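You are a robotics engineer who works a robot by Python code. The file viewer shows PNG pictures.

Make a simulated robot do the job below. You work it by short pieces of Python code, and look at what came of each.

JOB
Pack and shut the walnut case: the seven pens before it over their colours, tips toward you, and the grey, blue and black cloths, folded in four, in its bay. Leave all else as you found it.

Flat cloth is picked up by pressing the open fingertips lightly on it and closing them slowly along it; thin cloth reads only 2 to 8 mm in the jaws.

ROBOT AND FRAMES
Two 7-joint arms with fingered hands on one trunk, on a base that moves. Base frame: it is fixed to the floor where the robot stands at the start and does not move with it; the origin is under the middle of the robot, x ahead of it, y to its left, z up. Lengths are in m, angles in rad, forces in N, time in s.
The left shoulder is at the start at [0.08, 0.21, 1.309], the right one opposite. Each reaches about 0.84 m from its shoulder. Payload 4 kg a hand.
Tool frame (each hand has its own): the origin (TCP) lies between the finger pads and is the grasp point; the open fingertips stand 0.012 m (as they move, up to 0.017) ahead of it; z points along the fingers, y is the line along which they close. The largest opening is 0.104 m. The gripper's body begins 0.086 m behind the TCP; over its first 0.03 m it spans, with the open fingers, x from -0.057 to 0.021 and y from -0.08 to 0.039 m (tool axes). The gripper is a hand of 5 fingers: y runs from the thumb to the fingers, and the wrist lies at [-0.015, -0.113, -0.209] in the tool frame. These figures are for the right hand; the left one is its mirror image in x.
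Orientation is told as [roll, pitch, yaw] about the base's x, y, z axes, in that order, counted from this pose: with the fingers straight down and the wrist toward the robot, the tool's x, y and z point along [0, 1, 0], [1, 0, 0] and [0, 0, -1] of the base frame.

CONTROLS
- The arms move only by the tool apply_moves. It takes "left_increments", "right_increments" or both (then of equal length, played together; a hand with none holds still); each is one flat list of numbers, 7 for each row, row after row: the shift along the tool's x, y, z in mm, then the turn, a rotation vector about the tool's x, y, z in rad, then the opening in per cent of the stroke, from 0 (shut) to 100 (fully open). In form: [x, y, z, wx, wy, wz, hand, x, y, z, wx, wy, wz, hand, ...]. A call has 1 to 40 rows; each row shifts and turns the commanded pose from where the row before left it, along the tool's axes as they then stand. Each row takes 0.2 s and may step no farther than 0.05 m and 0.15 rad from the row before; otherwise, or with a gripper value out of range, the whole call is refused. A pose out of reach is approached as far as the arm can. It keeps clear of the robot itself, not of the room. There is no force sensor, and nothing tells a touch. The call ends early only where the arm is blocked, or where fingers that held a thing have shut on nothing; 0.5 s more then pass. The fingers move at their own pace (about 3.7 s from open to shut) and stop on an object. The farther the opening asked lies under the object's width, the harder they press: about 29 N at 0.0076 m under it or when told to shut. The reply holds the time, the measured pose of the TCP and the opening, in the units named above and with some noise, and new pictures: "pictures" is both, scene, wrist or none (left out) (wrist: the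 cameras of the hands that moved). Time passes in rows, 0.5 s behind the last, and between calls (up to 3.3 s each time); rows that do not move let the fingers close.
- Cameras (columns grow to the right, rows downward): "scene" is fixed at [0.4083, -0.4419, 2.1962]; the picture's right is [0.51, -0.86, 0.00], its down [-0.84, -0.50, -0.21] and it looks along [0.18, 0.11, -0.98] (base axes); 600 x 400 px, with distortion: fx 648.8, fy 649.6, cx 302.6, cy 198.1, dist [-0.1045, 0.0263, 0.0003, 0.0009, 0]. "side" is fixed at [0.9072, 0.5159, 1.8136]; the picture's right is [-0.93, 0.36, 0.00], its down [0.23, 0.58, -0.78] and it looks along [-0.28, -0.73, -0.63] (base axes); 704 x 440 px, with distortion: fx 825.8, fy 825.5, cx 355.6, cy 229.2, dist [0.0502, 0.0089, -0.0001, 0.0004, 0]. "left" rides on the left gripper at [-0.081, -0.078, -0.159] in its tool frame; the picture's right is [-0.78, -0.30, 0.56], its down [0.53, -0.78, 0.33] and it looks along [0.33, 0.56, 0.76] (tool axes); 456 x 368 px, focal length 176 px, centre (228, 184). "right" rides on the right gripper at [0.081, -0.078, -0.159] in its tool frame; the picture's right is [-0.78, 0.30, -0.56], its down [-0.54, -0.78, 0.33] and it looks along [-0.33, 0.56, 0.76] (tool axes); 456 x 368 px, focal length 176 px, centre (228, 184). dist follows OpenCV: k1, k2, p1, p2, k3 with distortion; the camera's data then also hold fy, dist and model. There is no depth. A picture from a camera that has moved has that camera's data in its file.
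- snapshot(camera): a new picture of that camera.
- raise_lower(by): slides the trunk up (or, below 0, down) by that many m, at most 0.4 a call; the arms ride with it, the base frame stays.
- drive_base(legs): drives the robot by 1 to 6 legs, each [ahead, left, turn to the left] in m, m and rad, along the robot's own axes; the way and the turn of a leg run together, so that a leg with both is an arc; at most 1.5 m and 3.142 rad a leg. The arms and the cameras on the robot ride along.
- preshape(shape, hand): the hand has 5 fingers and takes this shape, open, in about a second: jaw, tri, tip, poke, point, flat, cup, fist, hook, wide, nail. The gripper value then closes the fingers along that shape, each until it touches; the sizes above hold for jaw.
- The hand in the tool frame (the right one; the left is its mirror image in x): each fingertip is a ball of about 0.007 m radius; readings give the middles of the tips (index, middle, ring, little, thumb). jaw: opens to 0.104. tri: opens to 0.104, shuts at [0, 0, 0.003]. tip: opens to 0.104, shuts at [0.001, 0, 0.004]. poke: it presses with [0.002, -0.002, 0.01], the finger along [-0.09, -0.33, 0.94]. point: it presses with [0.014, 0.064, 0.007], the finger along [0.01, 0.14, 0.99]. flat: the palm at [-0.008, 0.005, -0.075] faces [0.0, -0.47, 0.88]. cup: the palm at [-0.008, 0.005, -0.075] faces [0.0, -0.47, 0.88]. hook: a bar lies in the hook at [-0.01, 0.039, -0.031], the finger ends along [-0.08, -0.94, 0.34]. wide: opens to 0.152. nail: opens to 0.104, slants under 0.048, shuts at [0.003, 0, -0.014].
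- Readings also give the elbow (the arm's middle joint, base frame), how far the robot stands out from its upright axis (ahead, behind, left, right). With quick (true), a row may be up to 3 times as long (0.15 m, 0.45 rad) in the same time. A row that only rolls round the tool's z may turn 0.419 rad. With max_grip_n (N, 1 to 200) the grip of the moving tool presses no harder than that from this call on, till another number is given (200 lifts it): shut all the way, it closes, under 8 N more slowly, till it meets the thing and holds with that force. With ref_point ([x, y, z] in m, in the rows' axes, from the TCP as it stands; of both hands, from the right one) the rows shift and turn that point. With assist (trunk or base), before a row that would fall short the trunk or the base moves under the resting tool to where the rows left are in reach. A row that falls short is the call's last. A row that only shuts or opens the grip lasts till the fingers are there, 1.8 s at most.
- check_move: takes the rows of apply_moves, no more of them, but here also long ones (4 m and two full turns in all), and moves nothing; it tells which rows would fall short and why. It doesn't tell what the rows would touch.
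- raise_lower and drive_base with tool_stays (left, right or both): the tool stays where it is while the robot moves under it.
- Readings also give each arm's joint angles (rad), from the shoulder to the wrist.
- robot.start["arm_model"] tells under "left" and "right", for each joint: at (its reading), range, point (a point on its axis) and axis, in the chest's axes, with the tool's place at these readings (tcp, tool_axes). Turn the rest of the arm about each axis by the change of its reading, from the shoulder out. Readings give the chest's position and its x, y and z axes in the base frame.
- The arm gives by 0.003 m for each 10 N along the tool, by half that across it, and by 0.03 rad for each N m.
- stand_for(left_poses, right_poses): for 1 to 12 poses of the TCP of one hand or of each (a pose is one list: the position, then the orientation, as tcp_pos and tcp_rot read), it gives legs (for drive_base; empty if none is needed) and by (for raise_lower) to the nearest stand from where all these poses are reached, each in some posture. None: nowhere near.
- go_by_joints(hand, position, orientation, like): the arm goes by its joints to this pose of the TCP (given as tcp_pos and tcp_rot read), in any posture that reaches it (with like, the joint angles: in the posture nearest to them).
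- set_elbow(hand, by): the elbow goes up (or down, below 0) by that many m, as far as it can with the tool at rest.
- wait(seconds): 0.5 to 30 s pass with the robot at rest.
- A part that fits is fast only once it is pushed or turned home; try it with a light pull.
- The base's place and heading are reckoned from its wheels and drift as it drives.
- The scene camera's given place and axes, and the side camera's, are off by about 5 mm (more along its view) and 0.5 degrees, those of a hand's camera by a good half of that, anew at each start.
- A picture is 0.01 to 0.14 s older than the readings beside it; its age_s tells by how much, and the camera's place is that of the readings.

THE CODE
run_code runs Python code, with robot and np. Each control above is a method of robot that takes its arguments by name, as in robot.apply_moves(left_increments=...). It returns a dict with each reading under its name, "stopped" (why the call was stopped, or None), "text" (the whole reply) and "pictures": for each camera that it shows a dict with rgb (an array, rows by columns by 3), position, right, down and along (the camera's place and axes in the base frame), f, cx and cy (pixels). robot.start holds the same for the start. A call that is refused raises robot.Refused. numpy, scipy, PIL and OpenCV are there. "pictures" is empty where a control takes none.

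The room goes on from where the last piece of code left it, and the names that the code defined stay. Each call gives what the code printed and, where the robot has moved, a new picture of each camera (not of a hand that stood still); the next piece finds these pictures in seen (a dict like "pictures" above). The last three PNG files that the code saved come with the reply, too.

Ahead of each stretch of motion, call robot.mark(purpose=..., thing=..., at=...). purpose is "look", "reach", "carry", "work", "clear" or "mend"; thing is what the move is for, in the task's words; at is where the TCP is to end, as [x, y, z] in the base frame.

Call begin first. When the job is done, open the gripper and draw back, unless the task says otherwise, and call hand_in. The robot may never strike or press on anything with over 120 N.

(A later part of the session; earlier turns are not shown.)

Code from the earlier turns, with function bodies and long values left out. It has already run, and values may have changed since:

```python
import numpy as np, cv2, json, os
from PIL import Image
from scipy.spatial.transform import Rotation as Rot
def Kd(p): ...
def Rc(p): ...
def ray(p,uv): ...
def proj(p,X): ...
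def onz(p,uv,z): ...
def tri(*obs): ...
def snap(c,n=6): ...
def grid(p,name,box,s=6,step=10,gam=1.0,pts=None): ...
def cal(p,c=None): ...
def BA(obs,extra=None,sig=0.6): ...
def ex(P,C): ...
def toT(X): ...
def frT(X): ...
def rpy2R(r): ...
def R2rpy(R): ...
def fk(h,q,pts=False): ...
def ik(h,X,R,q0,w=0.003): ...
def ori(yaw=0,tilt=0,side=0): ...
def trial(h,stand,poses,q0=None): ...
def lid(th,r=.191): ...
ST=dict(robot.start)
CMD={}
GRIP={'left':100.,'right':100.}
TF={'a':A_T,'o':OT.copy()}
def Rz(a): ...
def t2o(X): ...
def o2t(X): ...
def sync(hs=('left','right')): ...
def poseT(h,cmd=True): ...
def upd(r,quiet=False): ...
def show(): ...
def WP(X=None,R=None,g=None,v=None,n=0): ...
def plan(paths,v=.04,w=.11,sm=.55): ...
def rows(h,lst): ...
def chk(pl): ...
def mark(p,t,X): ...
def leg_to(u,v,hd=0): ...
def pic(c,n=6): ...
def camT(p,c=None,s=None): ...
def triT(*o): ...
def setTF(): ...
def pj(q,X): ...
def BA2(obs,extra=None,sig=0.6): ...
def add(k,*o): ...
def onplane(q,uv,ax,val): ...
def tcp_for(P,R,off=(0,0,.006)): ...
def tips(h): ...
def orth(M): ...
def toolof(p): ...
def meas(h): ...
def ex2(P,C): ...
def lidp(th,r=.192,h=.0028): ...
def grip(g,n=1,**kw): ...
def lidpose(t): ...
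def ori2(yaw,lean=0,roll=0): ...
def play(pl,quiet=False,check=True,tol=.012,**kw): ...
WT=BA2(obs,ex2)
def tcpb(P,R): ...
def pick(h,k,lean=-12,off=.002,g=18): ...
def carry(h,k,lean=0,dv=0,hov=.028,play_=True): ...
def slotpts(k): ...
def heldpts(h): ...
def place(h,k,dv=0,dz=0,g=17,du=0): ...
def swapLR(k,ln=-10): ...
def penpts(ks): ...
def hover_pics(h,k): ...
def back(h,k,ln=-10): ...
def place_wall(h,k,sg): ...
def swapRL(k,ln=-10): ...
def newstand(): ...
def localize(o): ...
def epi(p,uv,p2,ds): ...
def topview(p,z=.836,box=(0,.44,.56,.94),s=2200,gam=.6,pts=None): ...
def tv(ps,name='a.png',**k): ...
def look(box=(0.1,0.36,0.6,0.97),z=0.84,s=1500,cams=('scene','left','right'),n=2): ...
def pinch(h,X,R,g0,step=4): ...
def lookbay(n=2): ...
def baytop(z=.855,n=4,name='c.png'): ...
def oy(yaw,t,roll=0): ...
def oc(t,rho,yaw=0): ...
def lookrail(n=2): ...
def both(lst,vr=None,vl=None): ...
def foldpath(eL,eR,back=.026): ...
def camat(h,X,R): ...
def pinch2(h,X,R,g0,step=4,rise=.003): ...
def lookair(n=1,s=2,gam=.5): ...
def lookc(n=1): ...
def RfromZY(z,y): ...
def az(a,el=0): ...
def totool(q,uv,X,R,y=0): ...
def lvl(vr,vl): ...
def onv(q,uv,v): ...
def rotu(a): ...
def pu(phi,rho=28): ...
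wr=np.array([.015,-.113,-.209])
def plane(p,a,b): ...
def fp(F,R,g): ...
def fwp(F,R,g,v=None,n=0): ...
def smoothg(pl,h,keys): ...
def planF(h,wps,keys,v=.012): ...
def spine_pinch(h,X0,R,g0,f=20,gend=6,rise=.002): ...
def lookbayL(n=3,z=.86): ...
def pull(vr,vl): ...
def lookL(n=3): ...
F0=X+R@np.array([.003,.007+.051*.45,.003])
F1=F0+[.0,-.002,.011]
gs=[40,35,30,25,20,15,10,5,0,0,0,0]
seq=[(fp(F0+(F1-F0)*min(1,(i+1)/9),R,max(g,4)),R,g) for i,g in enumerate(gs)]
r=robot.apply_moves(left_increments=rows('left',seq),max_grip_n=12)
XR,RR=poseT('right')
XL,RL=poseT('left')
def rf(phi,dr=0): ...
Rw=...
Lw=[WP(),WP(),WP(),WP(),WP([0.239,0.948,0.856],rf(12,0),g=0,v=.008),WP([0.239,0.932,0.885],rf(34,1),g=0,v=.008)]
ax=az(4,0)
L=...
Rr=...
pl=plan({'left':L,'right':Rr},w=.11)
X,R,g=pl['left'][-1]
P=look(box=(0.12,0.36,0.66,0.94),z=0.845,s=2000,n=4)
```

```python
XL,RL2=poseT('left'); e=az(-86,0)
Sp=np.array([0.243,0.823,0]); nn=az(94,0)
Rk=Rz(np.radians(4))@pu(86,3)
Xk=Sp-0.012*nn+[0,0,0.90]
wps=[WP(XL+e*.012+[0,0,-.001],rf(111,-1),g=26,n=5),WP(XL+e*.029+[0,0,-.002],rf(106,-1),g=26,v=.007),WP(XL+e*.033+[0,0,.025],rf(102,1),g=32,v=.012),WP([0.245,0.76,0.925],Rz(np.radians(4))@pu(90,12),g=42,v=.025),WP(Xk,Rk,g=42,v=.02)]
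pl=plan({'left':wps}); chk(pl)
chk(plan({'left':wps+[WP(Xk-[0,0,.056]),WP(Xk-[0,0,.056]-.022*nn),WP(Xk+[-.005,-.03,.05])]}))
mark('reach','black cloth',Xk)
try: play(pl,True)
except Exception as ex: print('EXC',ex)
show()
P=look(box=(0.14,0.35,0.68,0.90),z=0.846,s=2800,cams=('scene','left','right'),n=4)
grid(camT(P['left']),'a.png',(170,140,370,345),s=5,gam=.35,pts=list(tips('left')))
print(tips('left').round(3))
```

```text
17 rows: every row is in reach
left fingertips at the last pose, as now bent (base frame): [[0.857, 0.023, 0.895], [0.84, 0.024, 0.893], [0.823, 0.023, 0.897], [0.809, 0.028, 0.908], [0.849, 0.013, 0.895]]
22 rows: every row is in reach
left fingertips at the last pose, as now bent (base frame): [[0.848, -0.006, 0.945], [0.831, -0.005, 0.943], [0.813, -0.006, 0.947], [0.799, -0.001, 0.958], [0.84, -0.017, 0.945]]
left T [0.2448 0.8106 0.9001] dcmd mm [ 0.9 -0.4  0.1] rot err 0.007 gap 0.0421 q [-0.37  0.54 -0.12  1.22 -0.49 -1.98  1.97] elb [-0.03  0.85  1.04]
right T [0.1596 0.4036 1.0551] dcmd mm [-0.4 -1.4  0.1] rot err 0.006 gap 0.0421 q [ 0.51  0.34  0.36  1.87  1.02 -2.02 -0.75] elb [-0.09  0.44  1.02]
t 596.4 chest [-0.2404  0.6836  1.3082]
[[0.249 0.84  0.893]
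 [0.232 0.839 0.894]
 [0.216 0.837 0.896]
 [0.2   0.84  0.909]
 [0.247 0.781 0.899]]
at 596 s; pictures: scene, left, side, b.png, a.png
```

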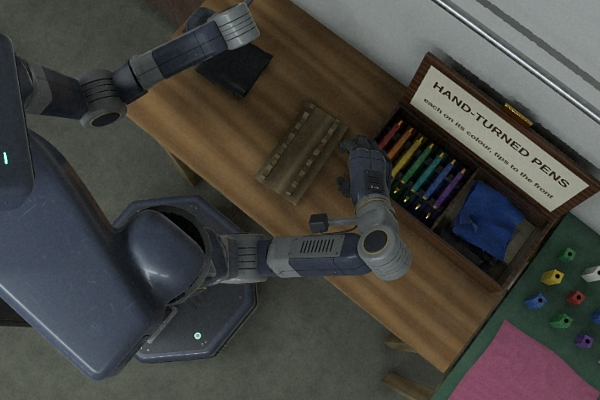

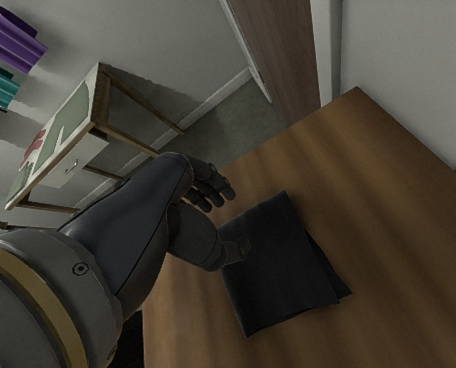

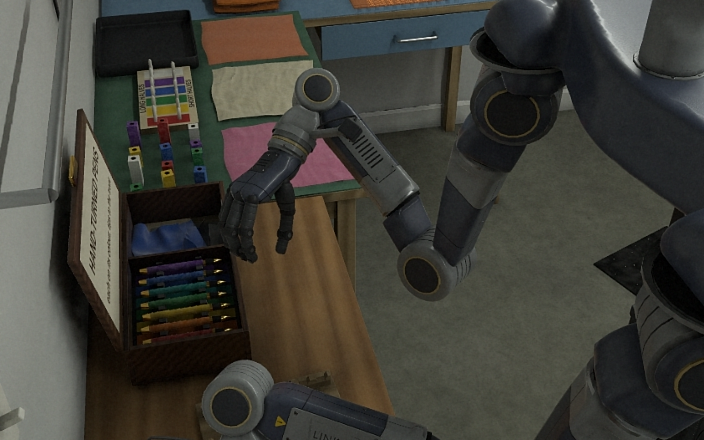

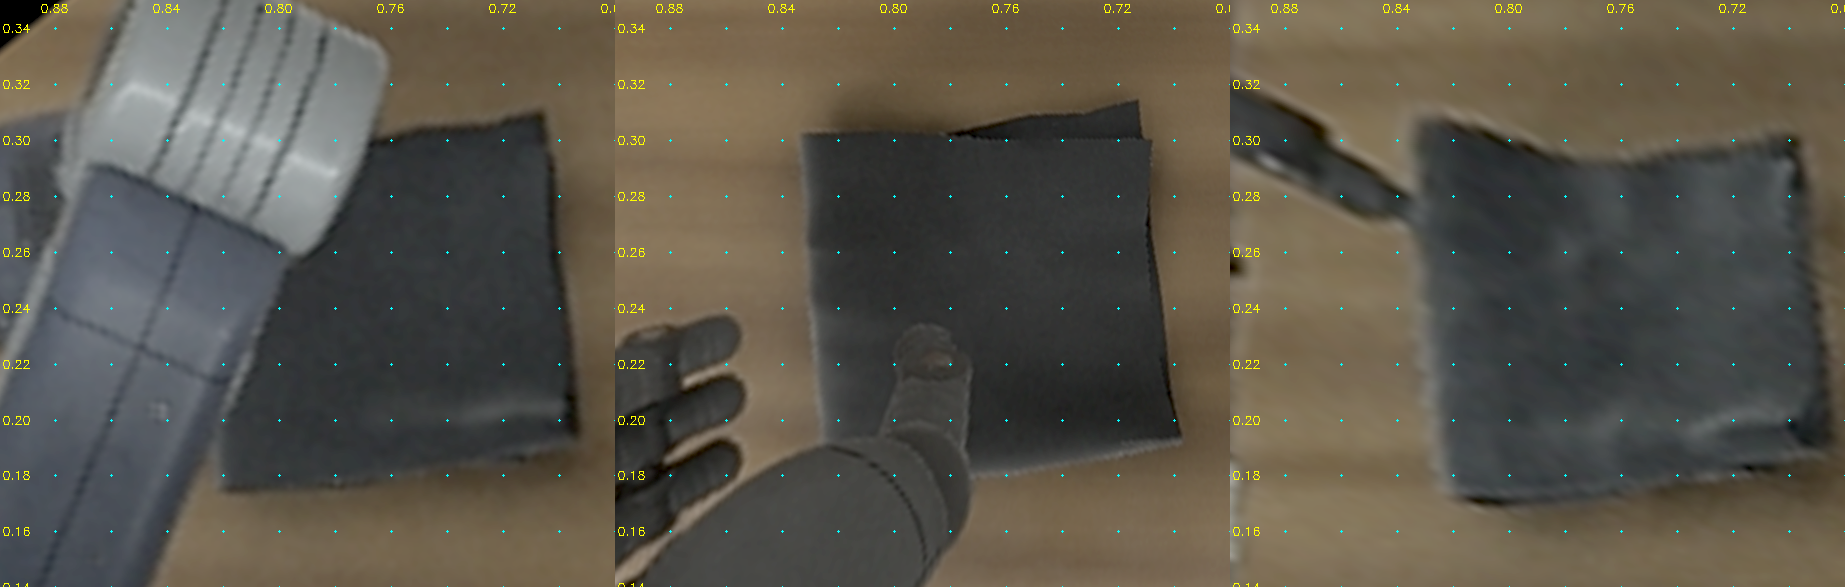

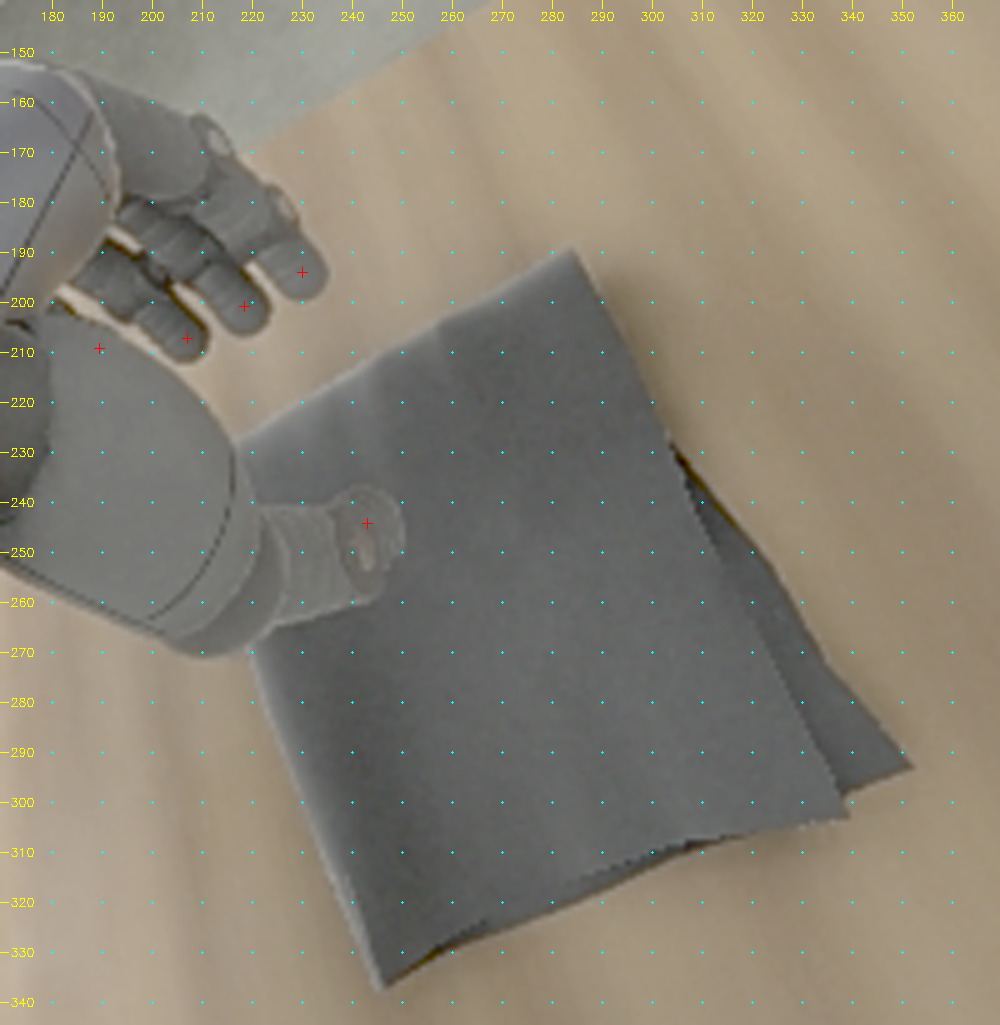

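```python
X0=np.array([0.243,0.8135,0.8445])
mark('reach','black cloth',X0)
play(plan({'left':[WP(X0+[0,0,.015],Rk,g=42,v=.02),WP(X0,Rk,g=42,v=.008)]}),True); show(); print(tips('left').round(4))
spine_pinch('left',X0,Rk,42)
Q=pic('left',3); grid(camT(Q),'b.png',(170,140,380,360),s=5,gam=.35)
if ST['left_finger_gap']>0.003:
    XL,RL=poseT('left')
    mark('carry','black cloth',XL+[0,-.008,.045])
    play(plan({'left':[WP(XL+[0,0,.012],RL,g=0,v=.006),WP(XL+[0,-.008,.045],RL,g=0,v=.012)]}),True); show(); print(np.round(ST['left_fingertips'],4))
P={c:pic(c,4) for c in ('left','scene','right')}
grid(camT(P['left']),'a.png',(170,140,380,360),s=5,gam=.35)
grid(camT(P['right']),'c.png',(70,90,210,210),s=8,gam=.35)
```

```text
left T [0.2438 0.8132 0.8453] dcmd mm [ 0.8 -0.3  0.8] rot err 0.005 gap 0.0421 q [-0.38  0.5  -0.11  1.09 -0.48 -1.83  2.05] elb [-0.04  0.85  1.04]
right T [0.1595 0.4036 1.0552] dcmd mm [-0.5 -1.4  0.2] rot err 0.005 gap 0.0421 q [ 0.51  0.34  0.36  1.87  1.02 -2.01 -0.75] elb [-0.09  0.44  1.02]
t 597.9 chest [-0.2406  0.6836  1.3082]
[[0.2479 0.8424 0.8386]
 [0.231  0.8416 0.8391]
 [0.2152 0.84   0.8417]
 [0.1988 0.8422 0.8547]
 [0.2465 0.7836 0.8441]]
gap 0.0083 [[-0.0054  0.0138  0.0034]
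 [ 0.0104  0.0109  0.0029]
 [ 0.0265  0.007   0.0006]
 [ 0.0435  0.0087 -0.0128]
 [-0.0028  0.0001 -0.0013]]
left T [0.2451 0.786  0.8918] dcmd mm [ 0.8 -0.9  0.3] rot err 0.006 gap 0.0078 q [-0.43  0.57 -0.12  1.14 -0.48 -1.97  2.04] elb [-0.03  0.84  1.04]
right T [0.1597 0.4036 1.0551] dcmd mm [-0.3 -1.4  0.1] rot err 0.006 gap 0.0421 q [ 0.51  0.34  0.36  1.87  1.02 -2.02 -0.75] elb [-0.09  0.44  1.02]
t 602.7 chest [-0.2403  0.6834  1.3082]
[[-0.0054  0.0138  0.0034]
 [ 0.0116  0.0106  0.0037]
 [ 0.0265  0.007   0.0006]
 [ 0.0435  0.0087 -0.0128]
 [-0.0028  0.0001 -0.0013]]
at 603 s; pictures: scene, left, side, b.png, a.png, c.png
```

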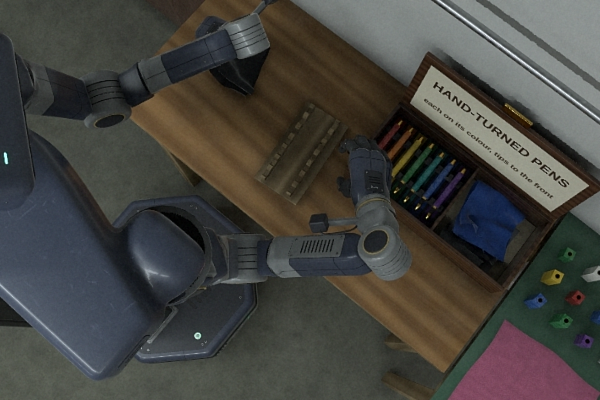

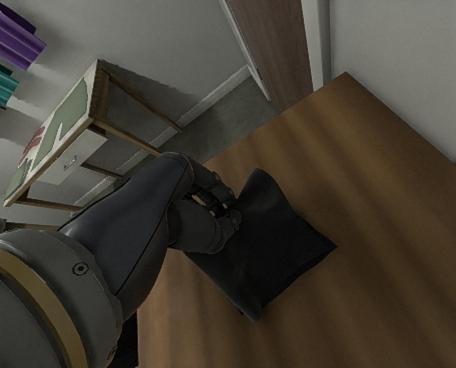

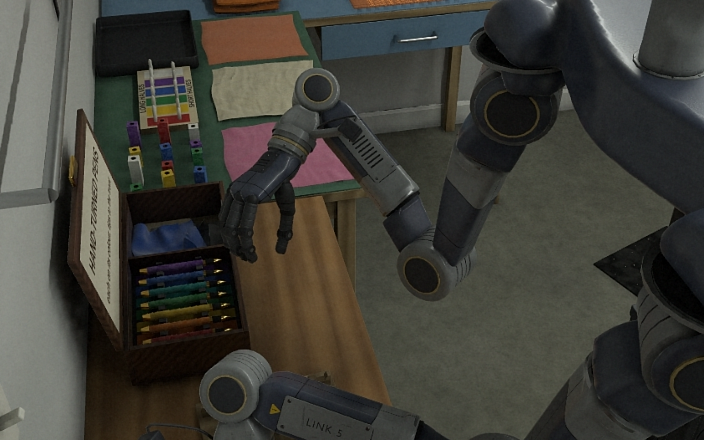

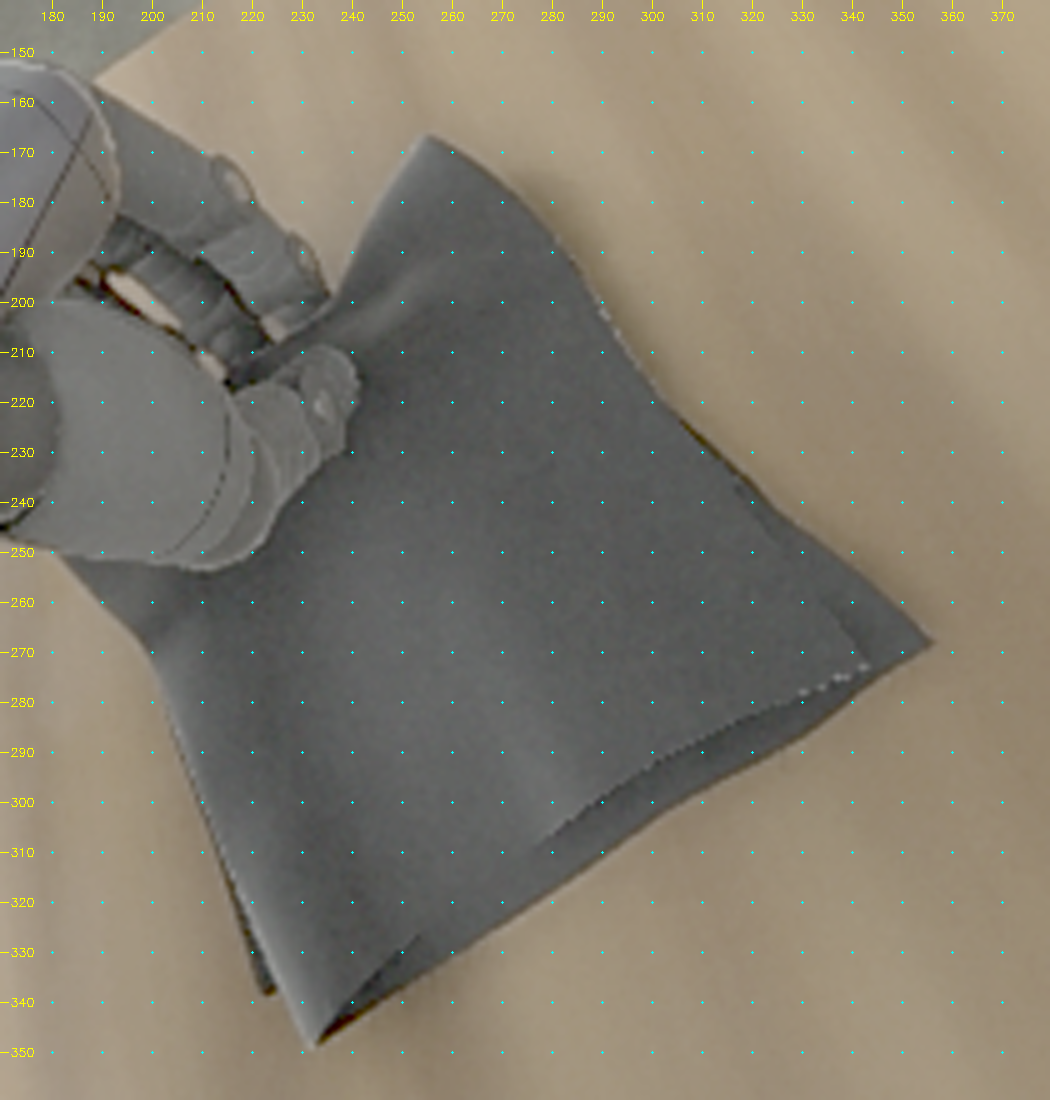

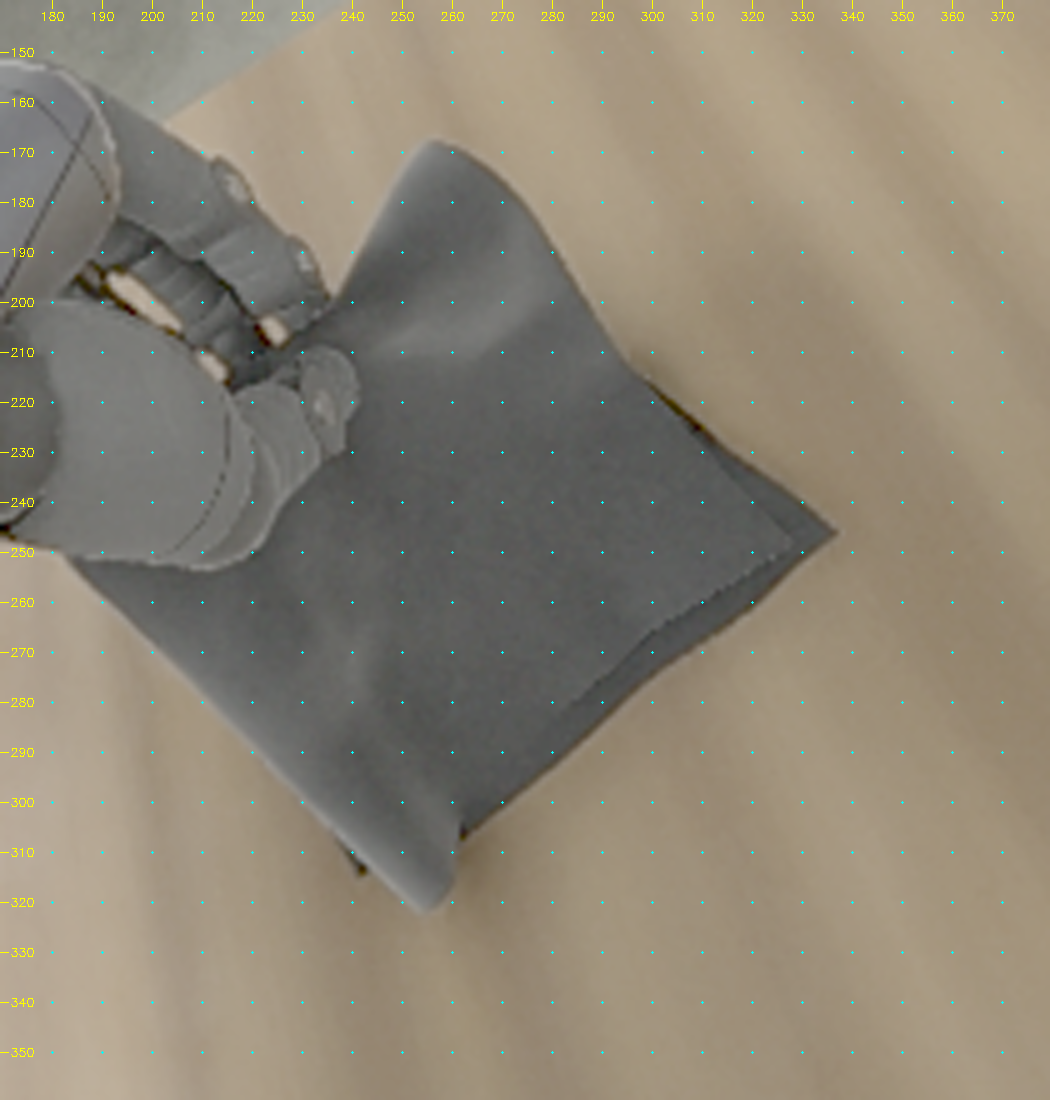

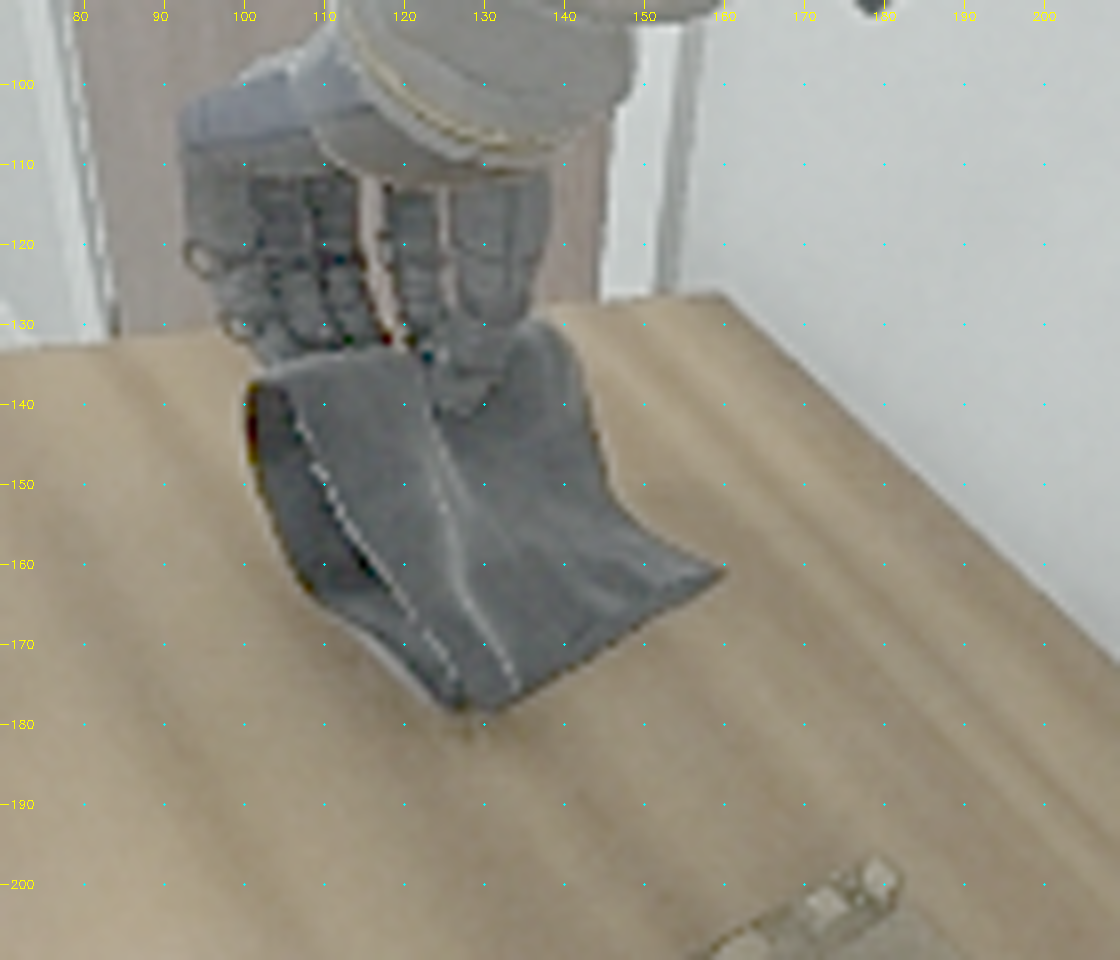

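```python
pl=plan({'left':[WP([0.243,0.765,0.955],Rz(np.radians(-3))@pu(87,10),g=0,v=.013),WP([0.215,0.75,1.015],ori(55,13),g=0,v=.018),WP([0.16,0.725,1.05],ori(5,14),g=0,v=.025)],
         'right':[WP([0.16,0.40,1.06],oc(21,18,24)),WP([0.16,0.395,1.07],oc(26,18,16)),WP([0.16,0.385,1.08],oc(30,18,8))]},w=.09)
chk(pl)
mark('carry','black cloth',[0.16,0.725,1.05])
play(pl,True); show(); print(np.round(ST['left_fingertips'],4))
P={c:pic(c,3) for c in ('left','scene','right')}
grid(camT(P['left']),'a.png',(170,140,370,350),s=5,gam=.35)
grid(camT(P['scene']),'b.png',(130,0,290,120),s=7,gam=.4)
grid(camT(P['right']),'c.png',(0,60,160,260),s=5,gam=.35)
```

```text
24 rows: every row is in reach
left fingertips at the last pose, as now bent (base frame): [[0.769, -0.058, 1.049], [0.767, -0.039, 1.048], [0.764, -0.024, 1.05], [0.764, -0.008, 1.063], [0.754, -0.053, 1.05]]
right fingertips at the last pose, as now bent (base frame): [[0.725, -0.379, 1.092], [0.727, -0.395, 1.087], [0.727, -0.412, 1.086], [0.725, -0.43, 1.093], [0.676, -0.384, 1.064]]
left T [0.1614 0.7239 1.0506] dcmd mm [ 1.4 -1.1  0.6] rot err 0.006 gap 0.0055 q [-0.53  0.15 -0.29  2.17 -0.61 -1.65  0.65] elb [-0.14  0.89  1.01]
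right T [0.1601 0.3843 1.0804] dcmd mm [ 0.1 -0.7  0.4] rot err 0.002 gap 0.0421 q [ 0.51  0.08  0.47  2.09  1.14 -1.64 -0.67] elb [-0.15  0.48  1.01]
t 608.0 chest [-0.2414  0.6837  1.3079]
[[-0.0082  0.0143  0.0045]
 [ 0.0114  0.0089  0.0037]
 [ 0.0268  0.0057  0.0005]
 [ 0.043   0.0073 -0.0134]
 [-0.0038  0.      0.0008]]
at 609 s; pictures: scene, right, left, side, a.png, b.png, c.png
```

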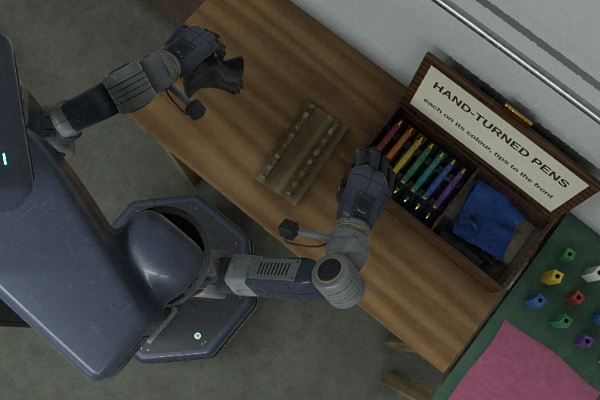

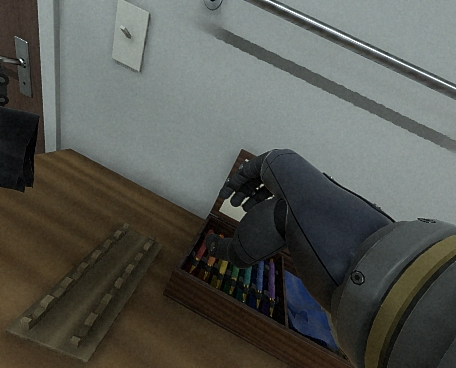

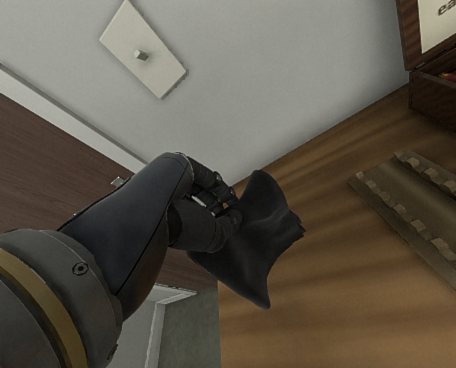

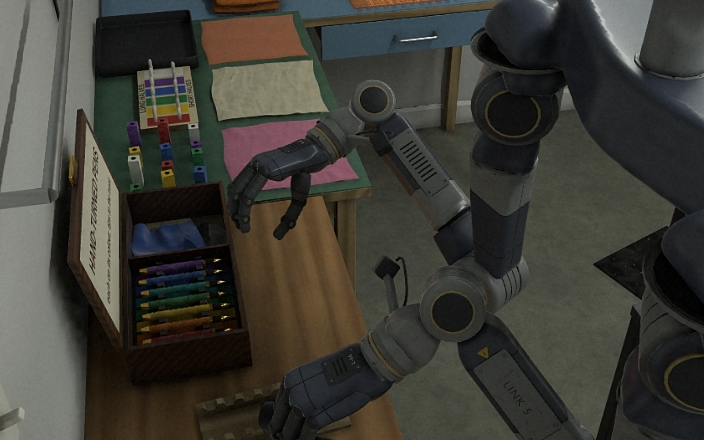

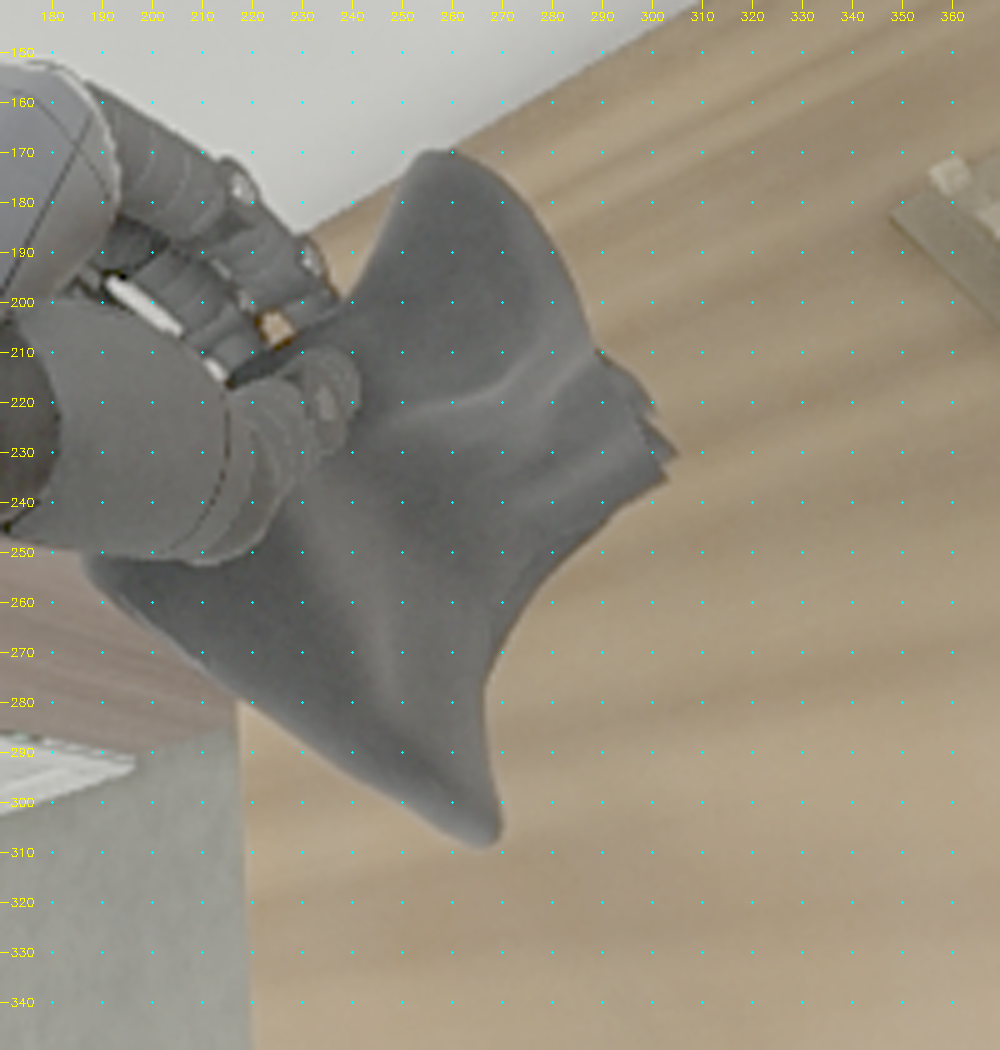

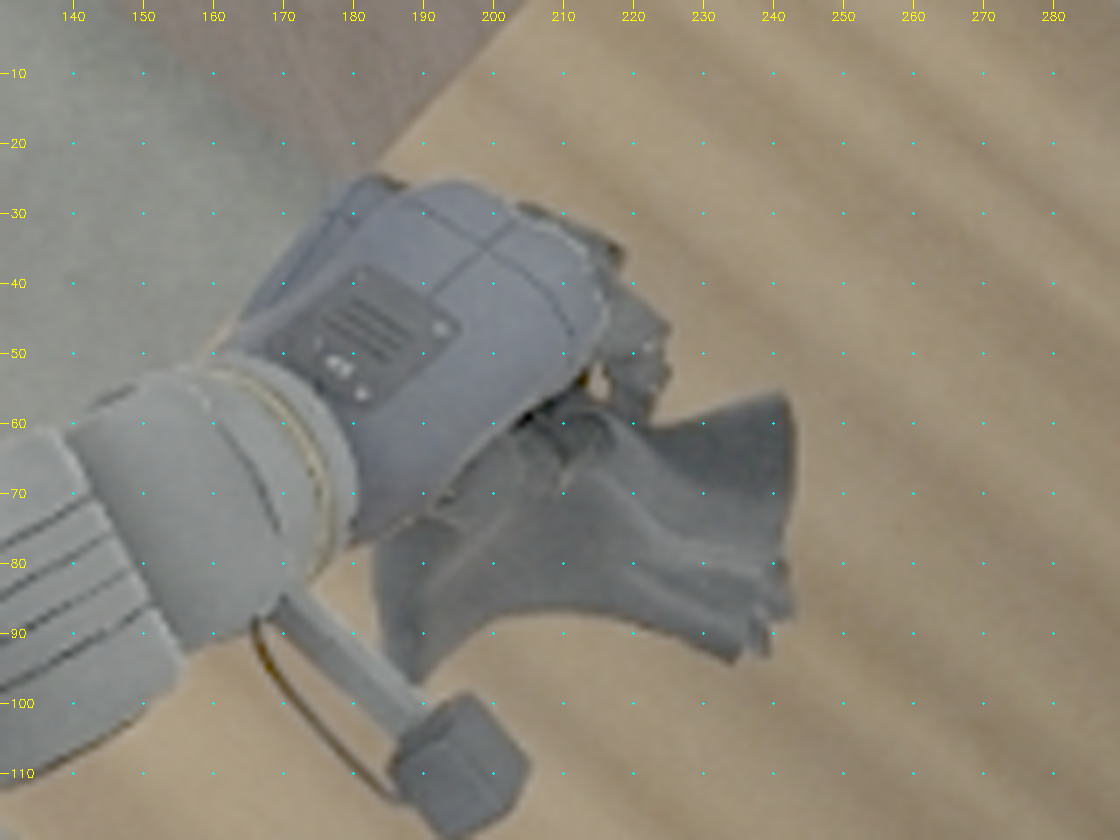

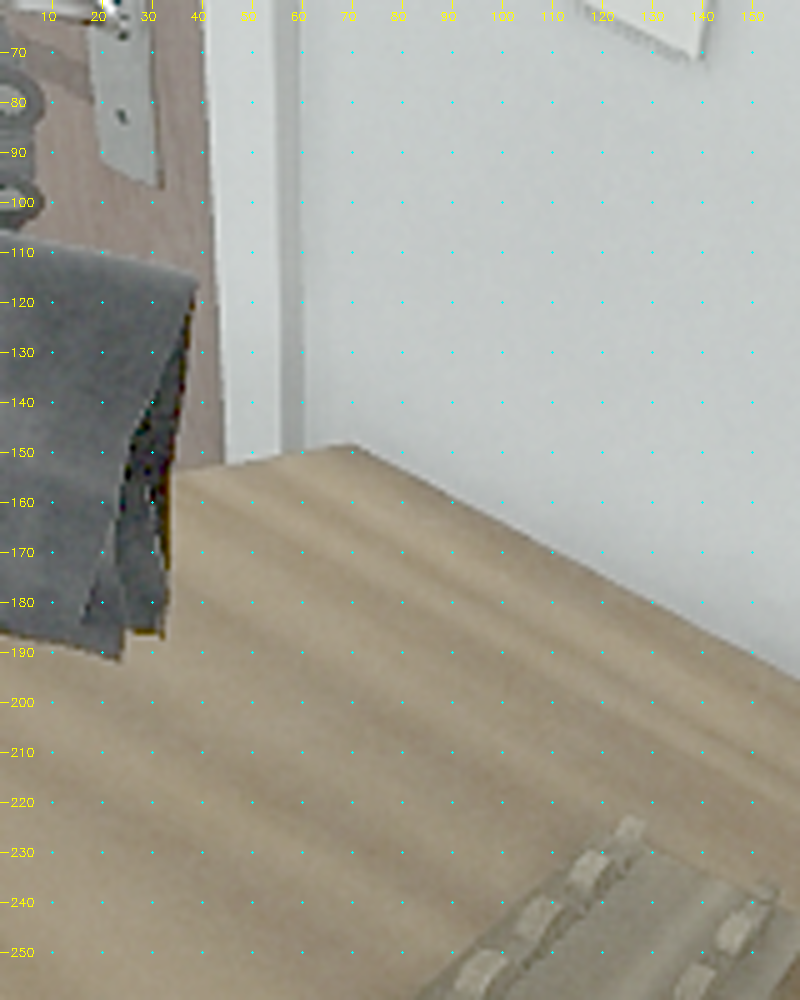

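```python
import inspect
print(GRIP)
show()
```

```text
{'left': 0, 'right': 40}
left T [0.1614 0.7239 1.0506] dcmd mm [ 1.4 -1.1  0.6] rot err 0.006 gap 0.0055 q [-0.53  0.15 -0.29  2.17 -0.61 -1.65  0.65] elb [-0.14  0.89  1.01]
right T [0.1601 0.3843 1.0804] dcmd mm [ 0.1 -0.7  0.4] rot err 0.002 gap 0.0421 q [ 0.51  0.08  0.47  2.09  1.14 -1.64 -0.67] elb [-0.15  0.48  1.01]
t 608.0 chest [-0.2414  0.6837  1.3079]
at 609 s; pictures: none, as the robot has not moved
```

```python
mark('carry','black cloth',[0.16-0.02,0.725-0.454,1.05])
r=robot.drive_base(legs=[leg_to(-0.26,0.23)]); print(r['stopped']); upd(r,True); newstand()
PL=pic('left',3); Image.fromarray(cv2.resize((255*(PL['rgb']/255.)**.5).astype(np.uint8),None,fx=2.5,fy=2.5,interpolation=cv2.INTER_CUBIC)).save('a.png')
LMS=[[0.369,0.024,0.913],WT['bayBR'],[0.203,0.024,0.913],WT['divF'],WT['divB'],WT['rackFR']]
for X in LMS: print(np.round(X,3),np.round(pj(camT(PL),np.array(X)),1))
```

```text
None
left T [0.1412 0.2739 1.05  ] dcmd mm [0. 0. 0.] rot err 0.000 gap 0.0055 q [-0.53  0.15 -0.29  2.17 -0.61 -1.65  0.65] elb [-0.16  0.44  1.01]
right T [ 0.136  -0.0665  1.0801] dcmd mm [0. 0. 0.] rot err 0.000 gap 0.0421 q [ 0.51  0.08  0.47  2.09  1.14 -1.64 -0.67] elb [-0.18  0.03  1.01]
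t 611.9 chest [-0.2621  0.2367  1.3079]
[0.369 0.024 0.913] [364.6  93.2]
[0.368 0.024 0.844] [368.9 120. ]
[0.203 0.024 0.913] [449.  139.3]
[0.204 0.205 0.912] [309.5 202.2]
[0.369 0.202 0.908] [281.6 146.5]
[0.081 0.453 0.835] [226.  324.6]
at 613 s; pictures: scene, right, left, side, a.png
```

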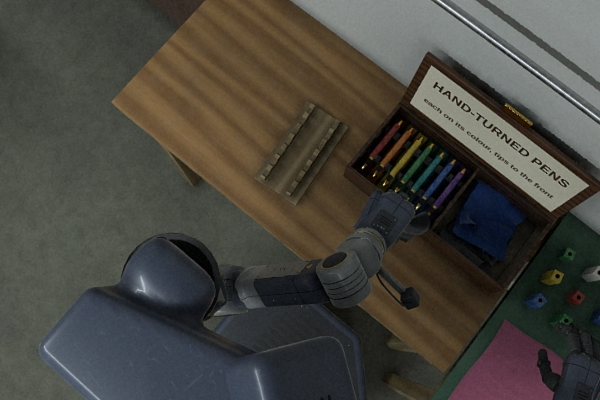

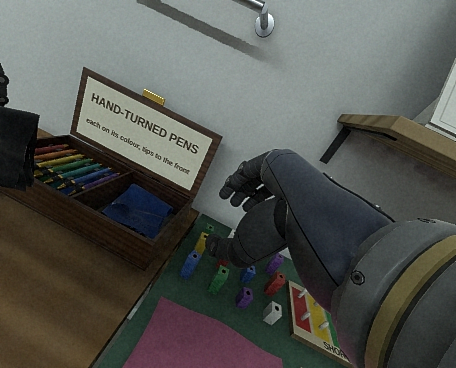

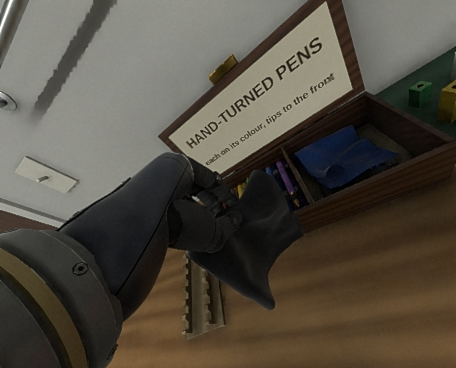

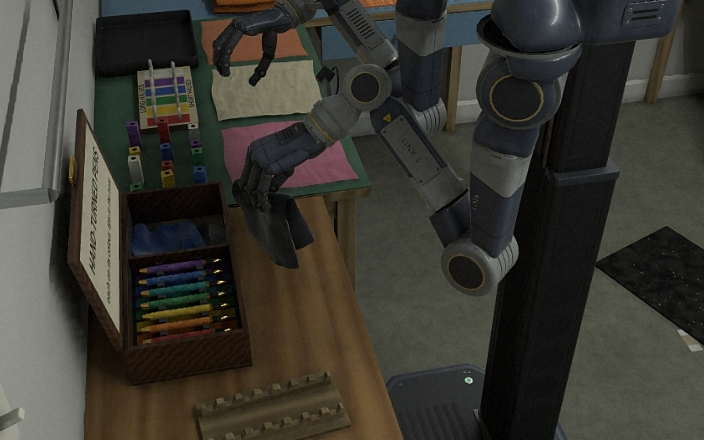

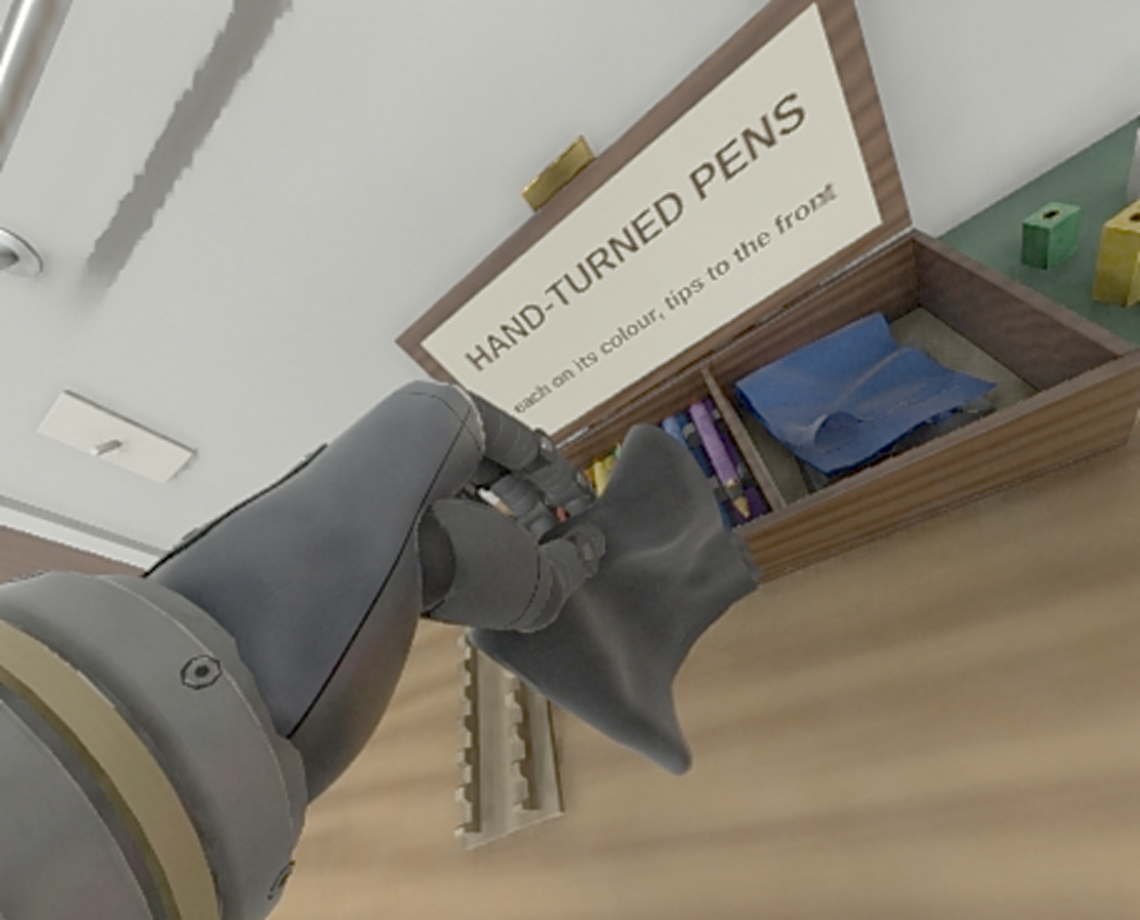

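```python
C=camT(PL)
grid(C,'a.png',(330,70,456,170),8,.5,[np.array(x) for x in LMS])
grid(C,'b.png',(170,120,330,345),4,.5,[np.array(x) for x in LMS])
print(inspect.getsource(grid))
```

```text
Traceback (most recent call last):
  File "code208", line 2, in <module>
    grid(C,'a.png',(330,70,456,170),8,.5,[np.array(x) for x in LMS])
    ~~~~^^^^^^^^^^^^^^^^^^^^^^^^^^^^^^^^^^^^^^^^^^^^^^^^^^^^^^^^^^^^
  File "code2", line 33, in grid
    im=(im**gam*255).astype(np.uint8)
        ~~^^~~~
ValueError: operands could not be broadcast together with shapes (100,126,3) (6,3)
at 613 s; pictures: none, as the robot has not moved
```

```python
grid(C,'a.png',(330,70,456,170),s=8,gam=.5,pts=[np.array(x) for x in LMS])
grid(C,'b.png',(170,120,330,345),s=4,gam=.5,pts=[np.array(x) for x in LMS])
```

```text
at 613 s; pictures: a.png, b.png
```

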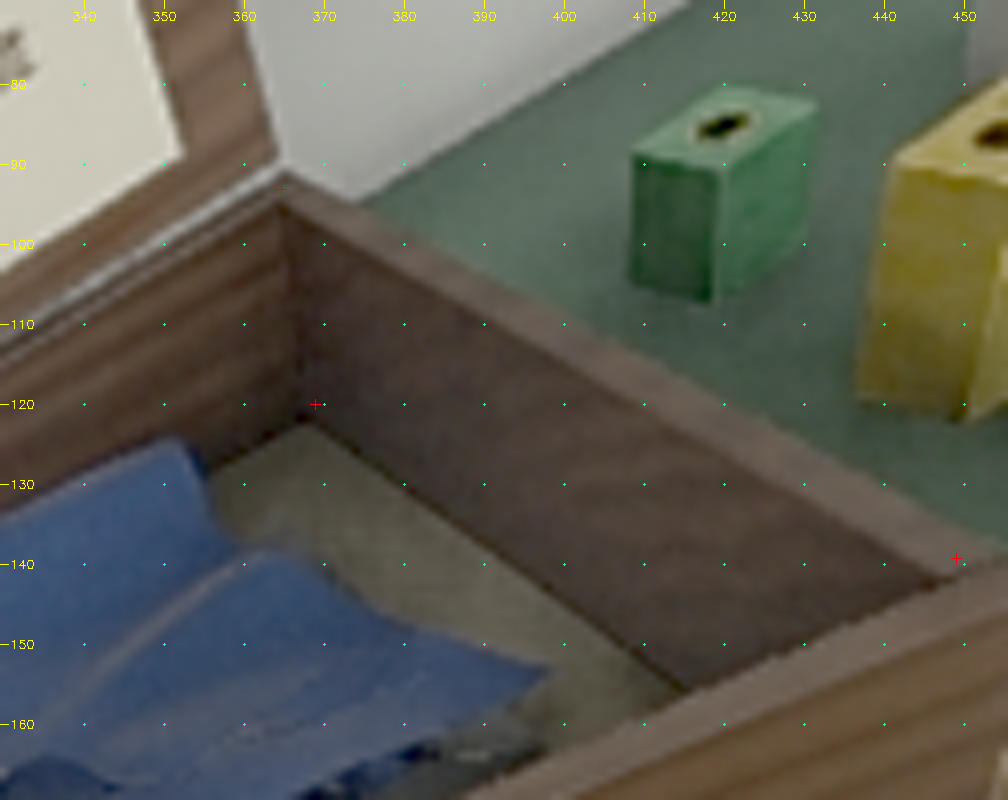

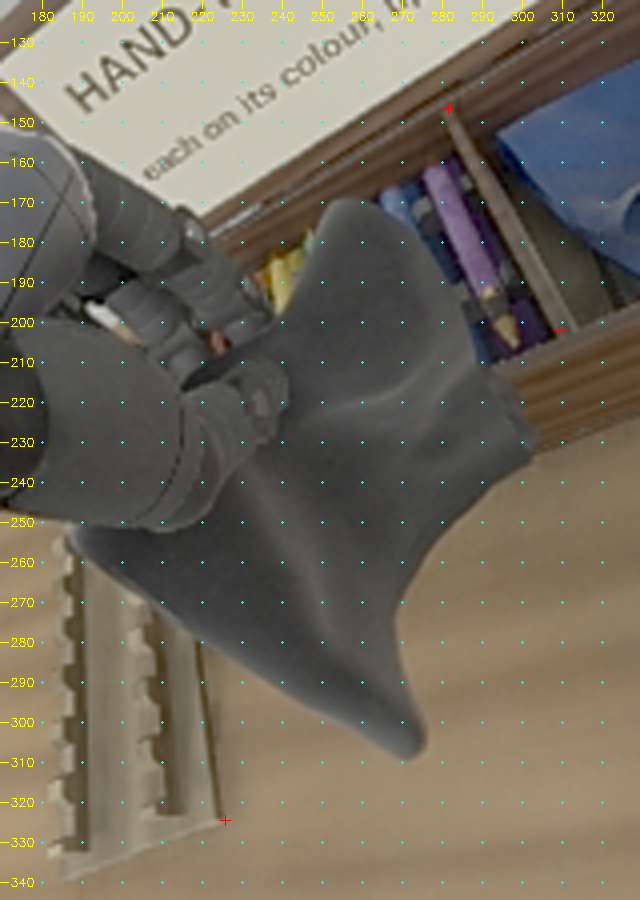

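```python
uv=[(365,95),(367.5,122),(446.5,142),(311,203.5),(282,147),(224.5,324.5)]
localize([(PL,X,np.array(p)) for X,p in zip(LMS,uv)]); sync(); show()
PS=pic('side',3); PR=pic('right',3); PC=pic('scene',3)
grid(camT(PS),'a.png',(200,140,340,290),s=6,gam=.42)
grid(camT(PR),'b.png',(0,70,200,280),s=4.5,gam=.42)
grid(camT(PC),'c.png',(340,160,540,310),s=5,gam=.42)
```

```text
shift [-0.0042 -0.0015  0.0039] res [-0.9 -0.7  1.  -1.   1.3 -0.6 -2.8  0.  -1.1  0.3  0.2  0.5]
left T [0.1422 0.2709 1.05  ] dcmd mm [0. 0. 0.] rot err 0.000 gap 0.0055 q [-0.53  0.15 -0.29  2.17 -0.61 -1.65  0.65] elb [-0.16  0.44  1.01]
right T [ 0.1384 -0.0695  1.0801] dcmd mm [0. 0. 0.] rot err 0.000 gap 0.0421 q [ 0.51  0.08  0.47  2.09  1.14 -1.64 -0.67] elb [-0.17  0.03  1.01]
t 611.9 chest [-0.261   0.2321  1.3079]
at 613 s; pictures: a.png, b.png, c.png
```

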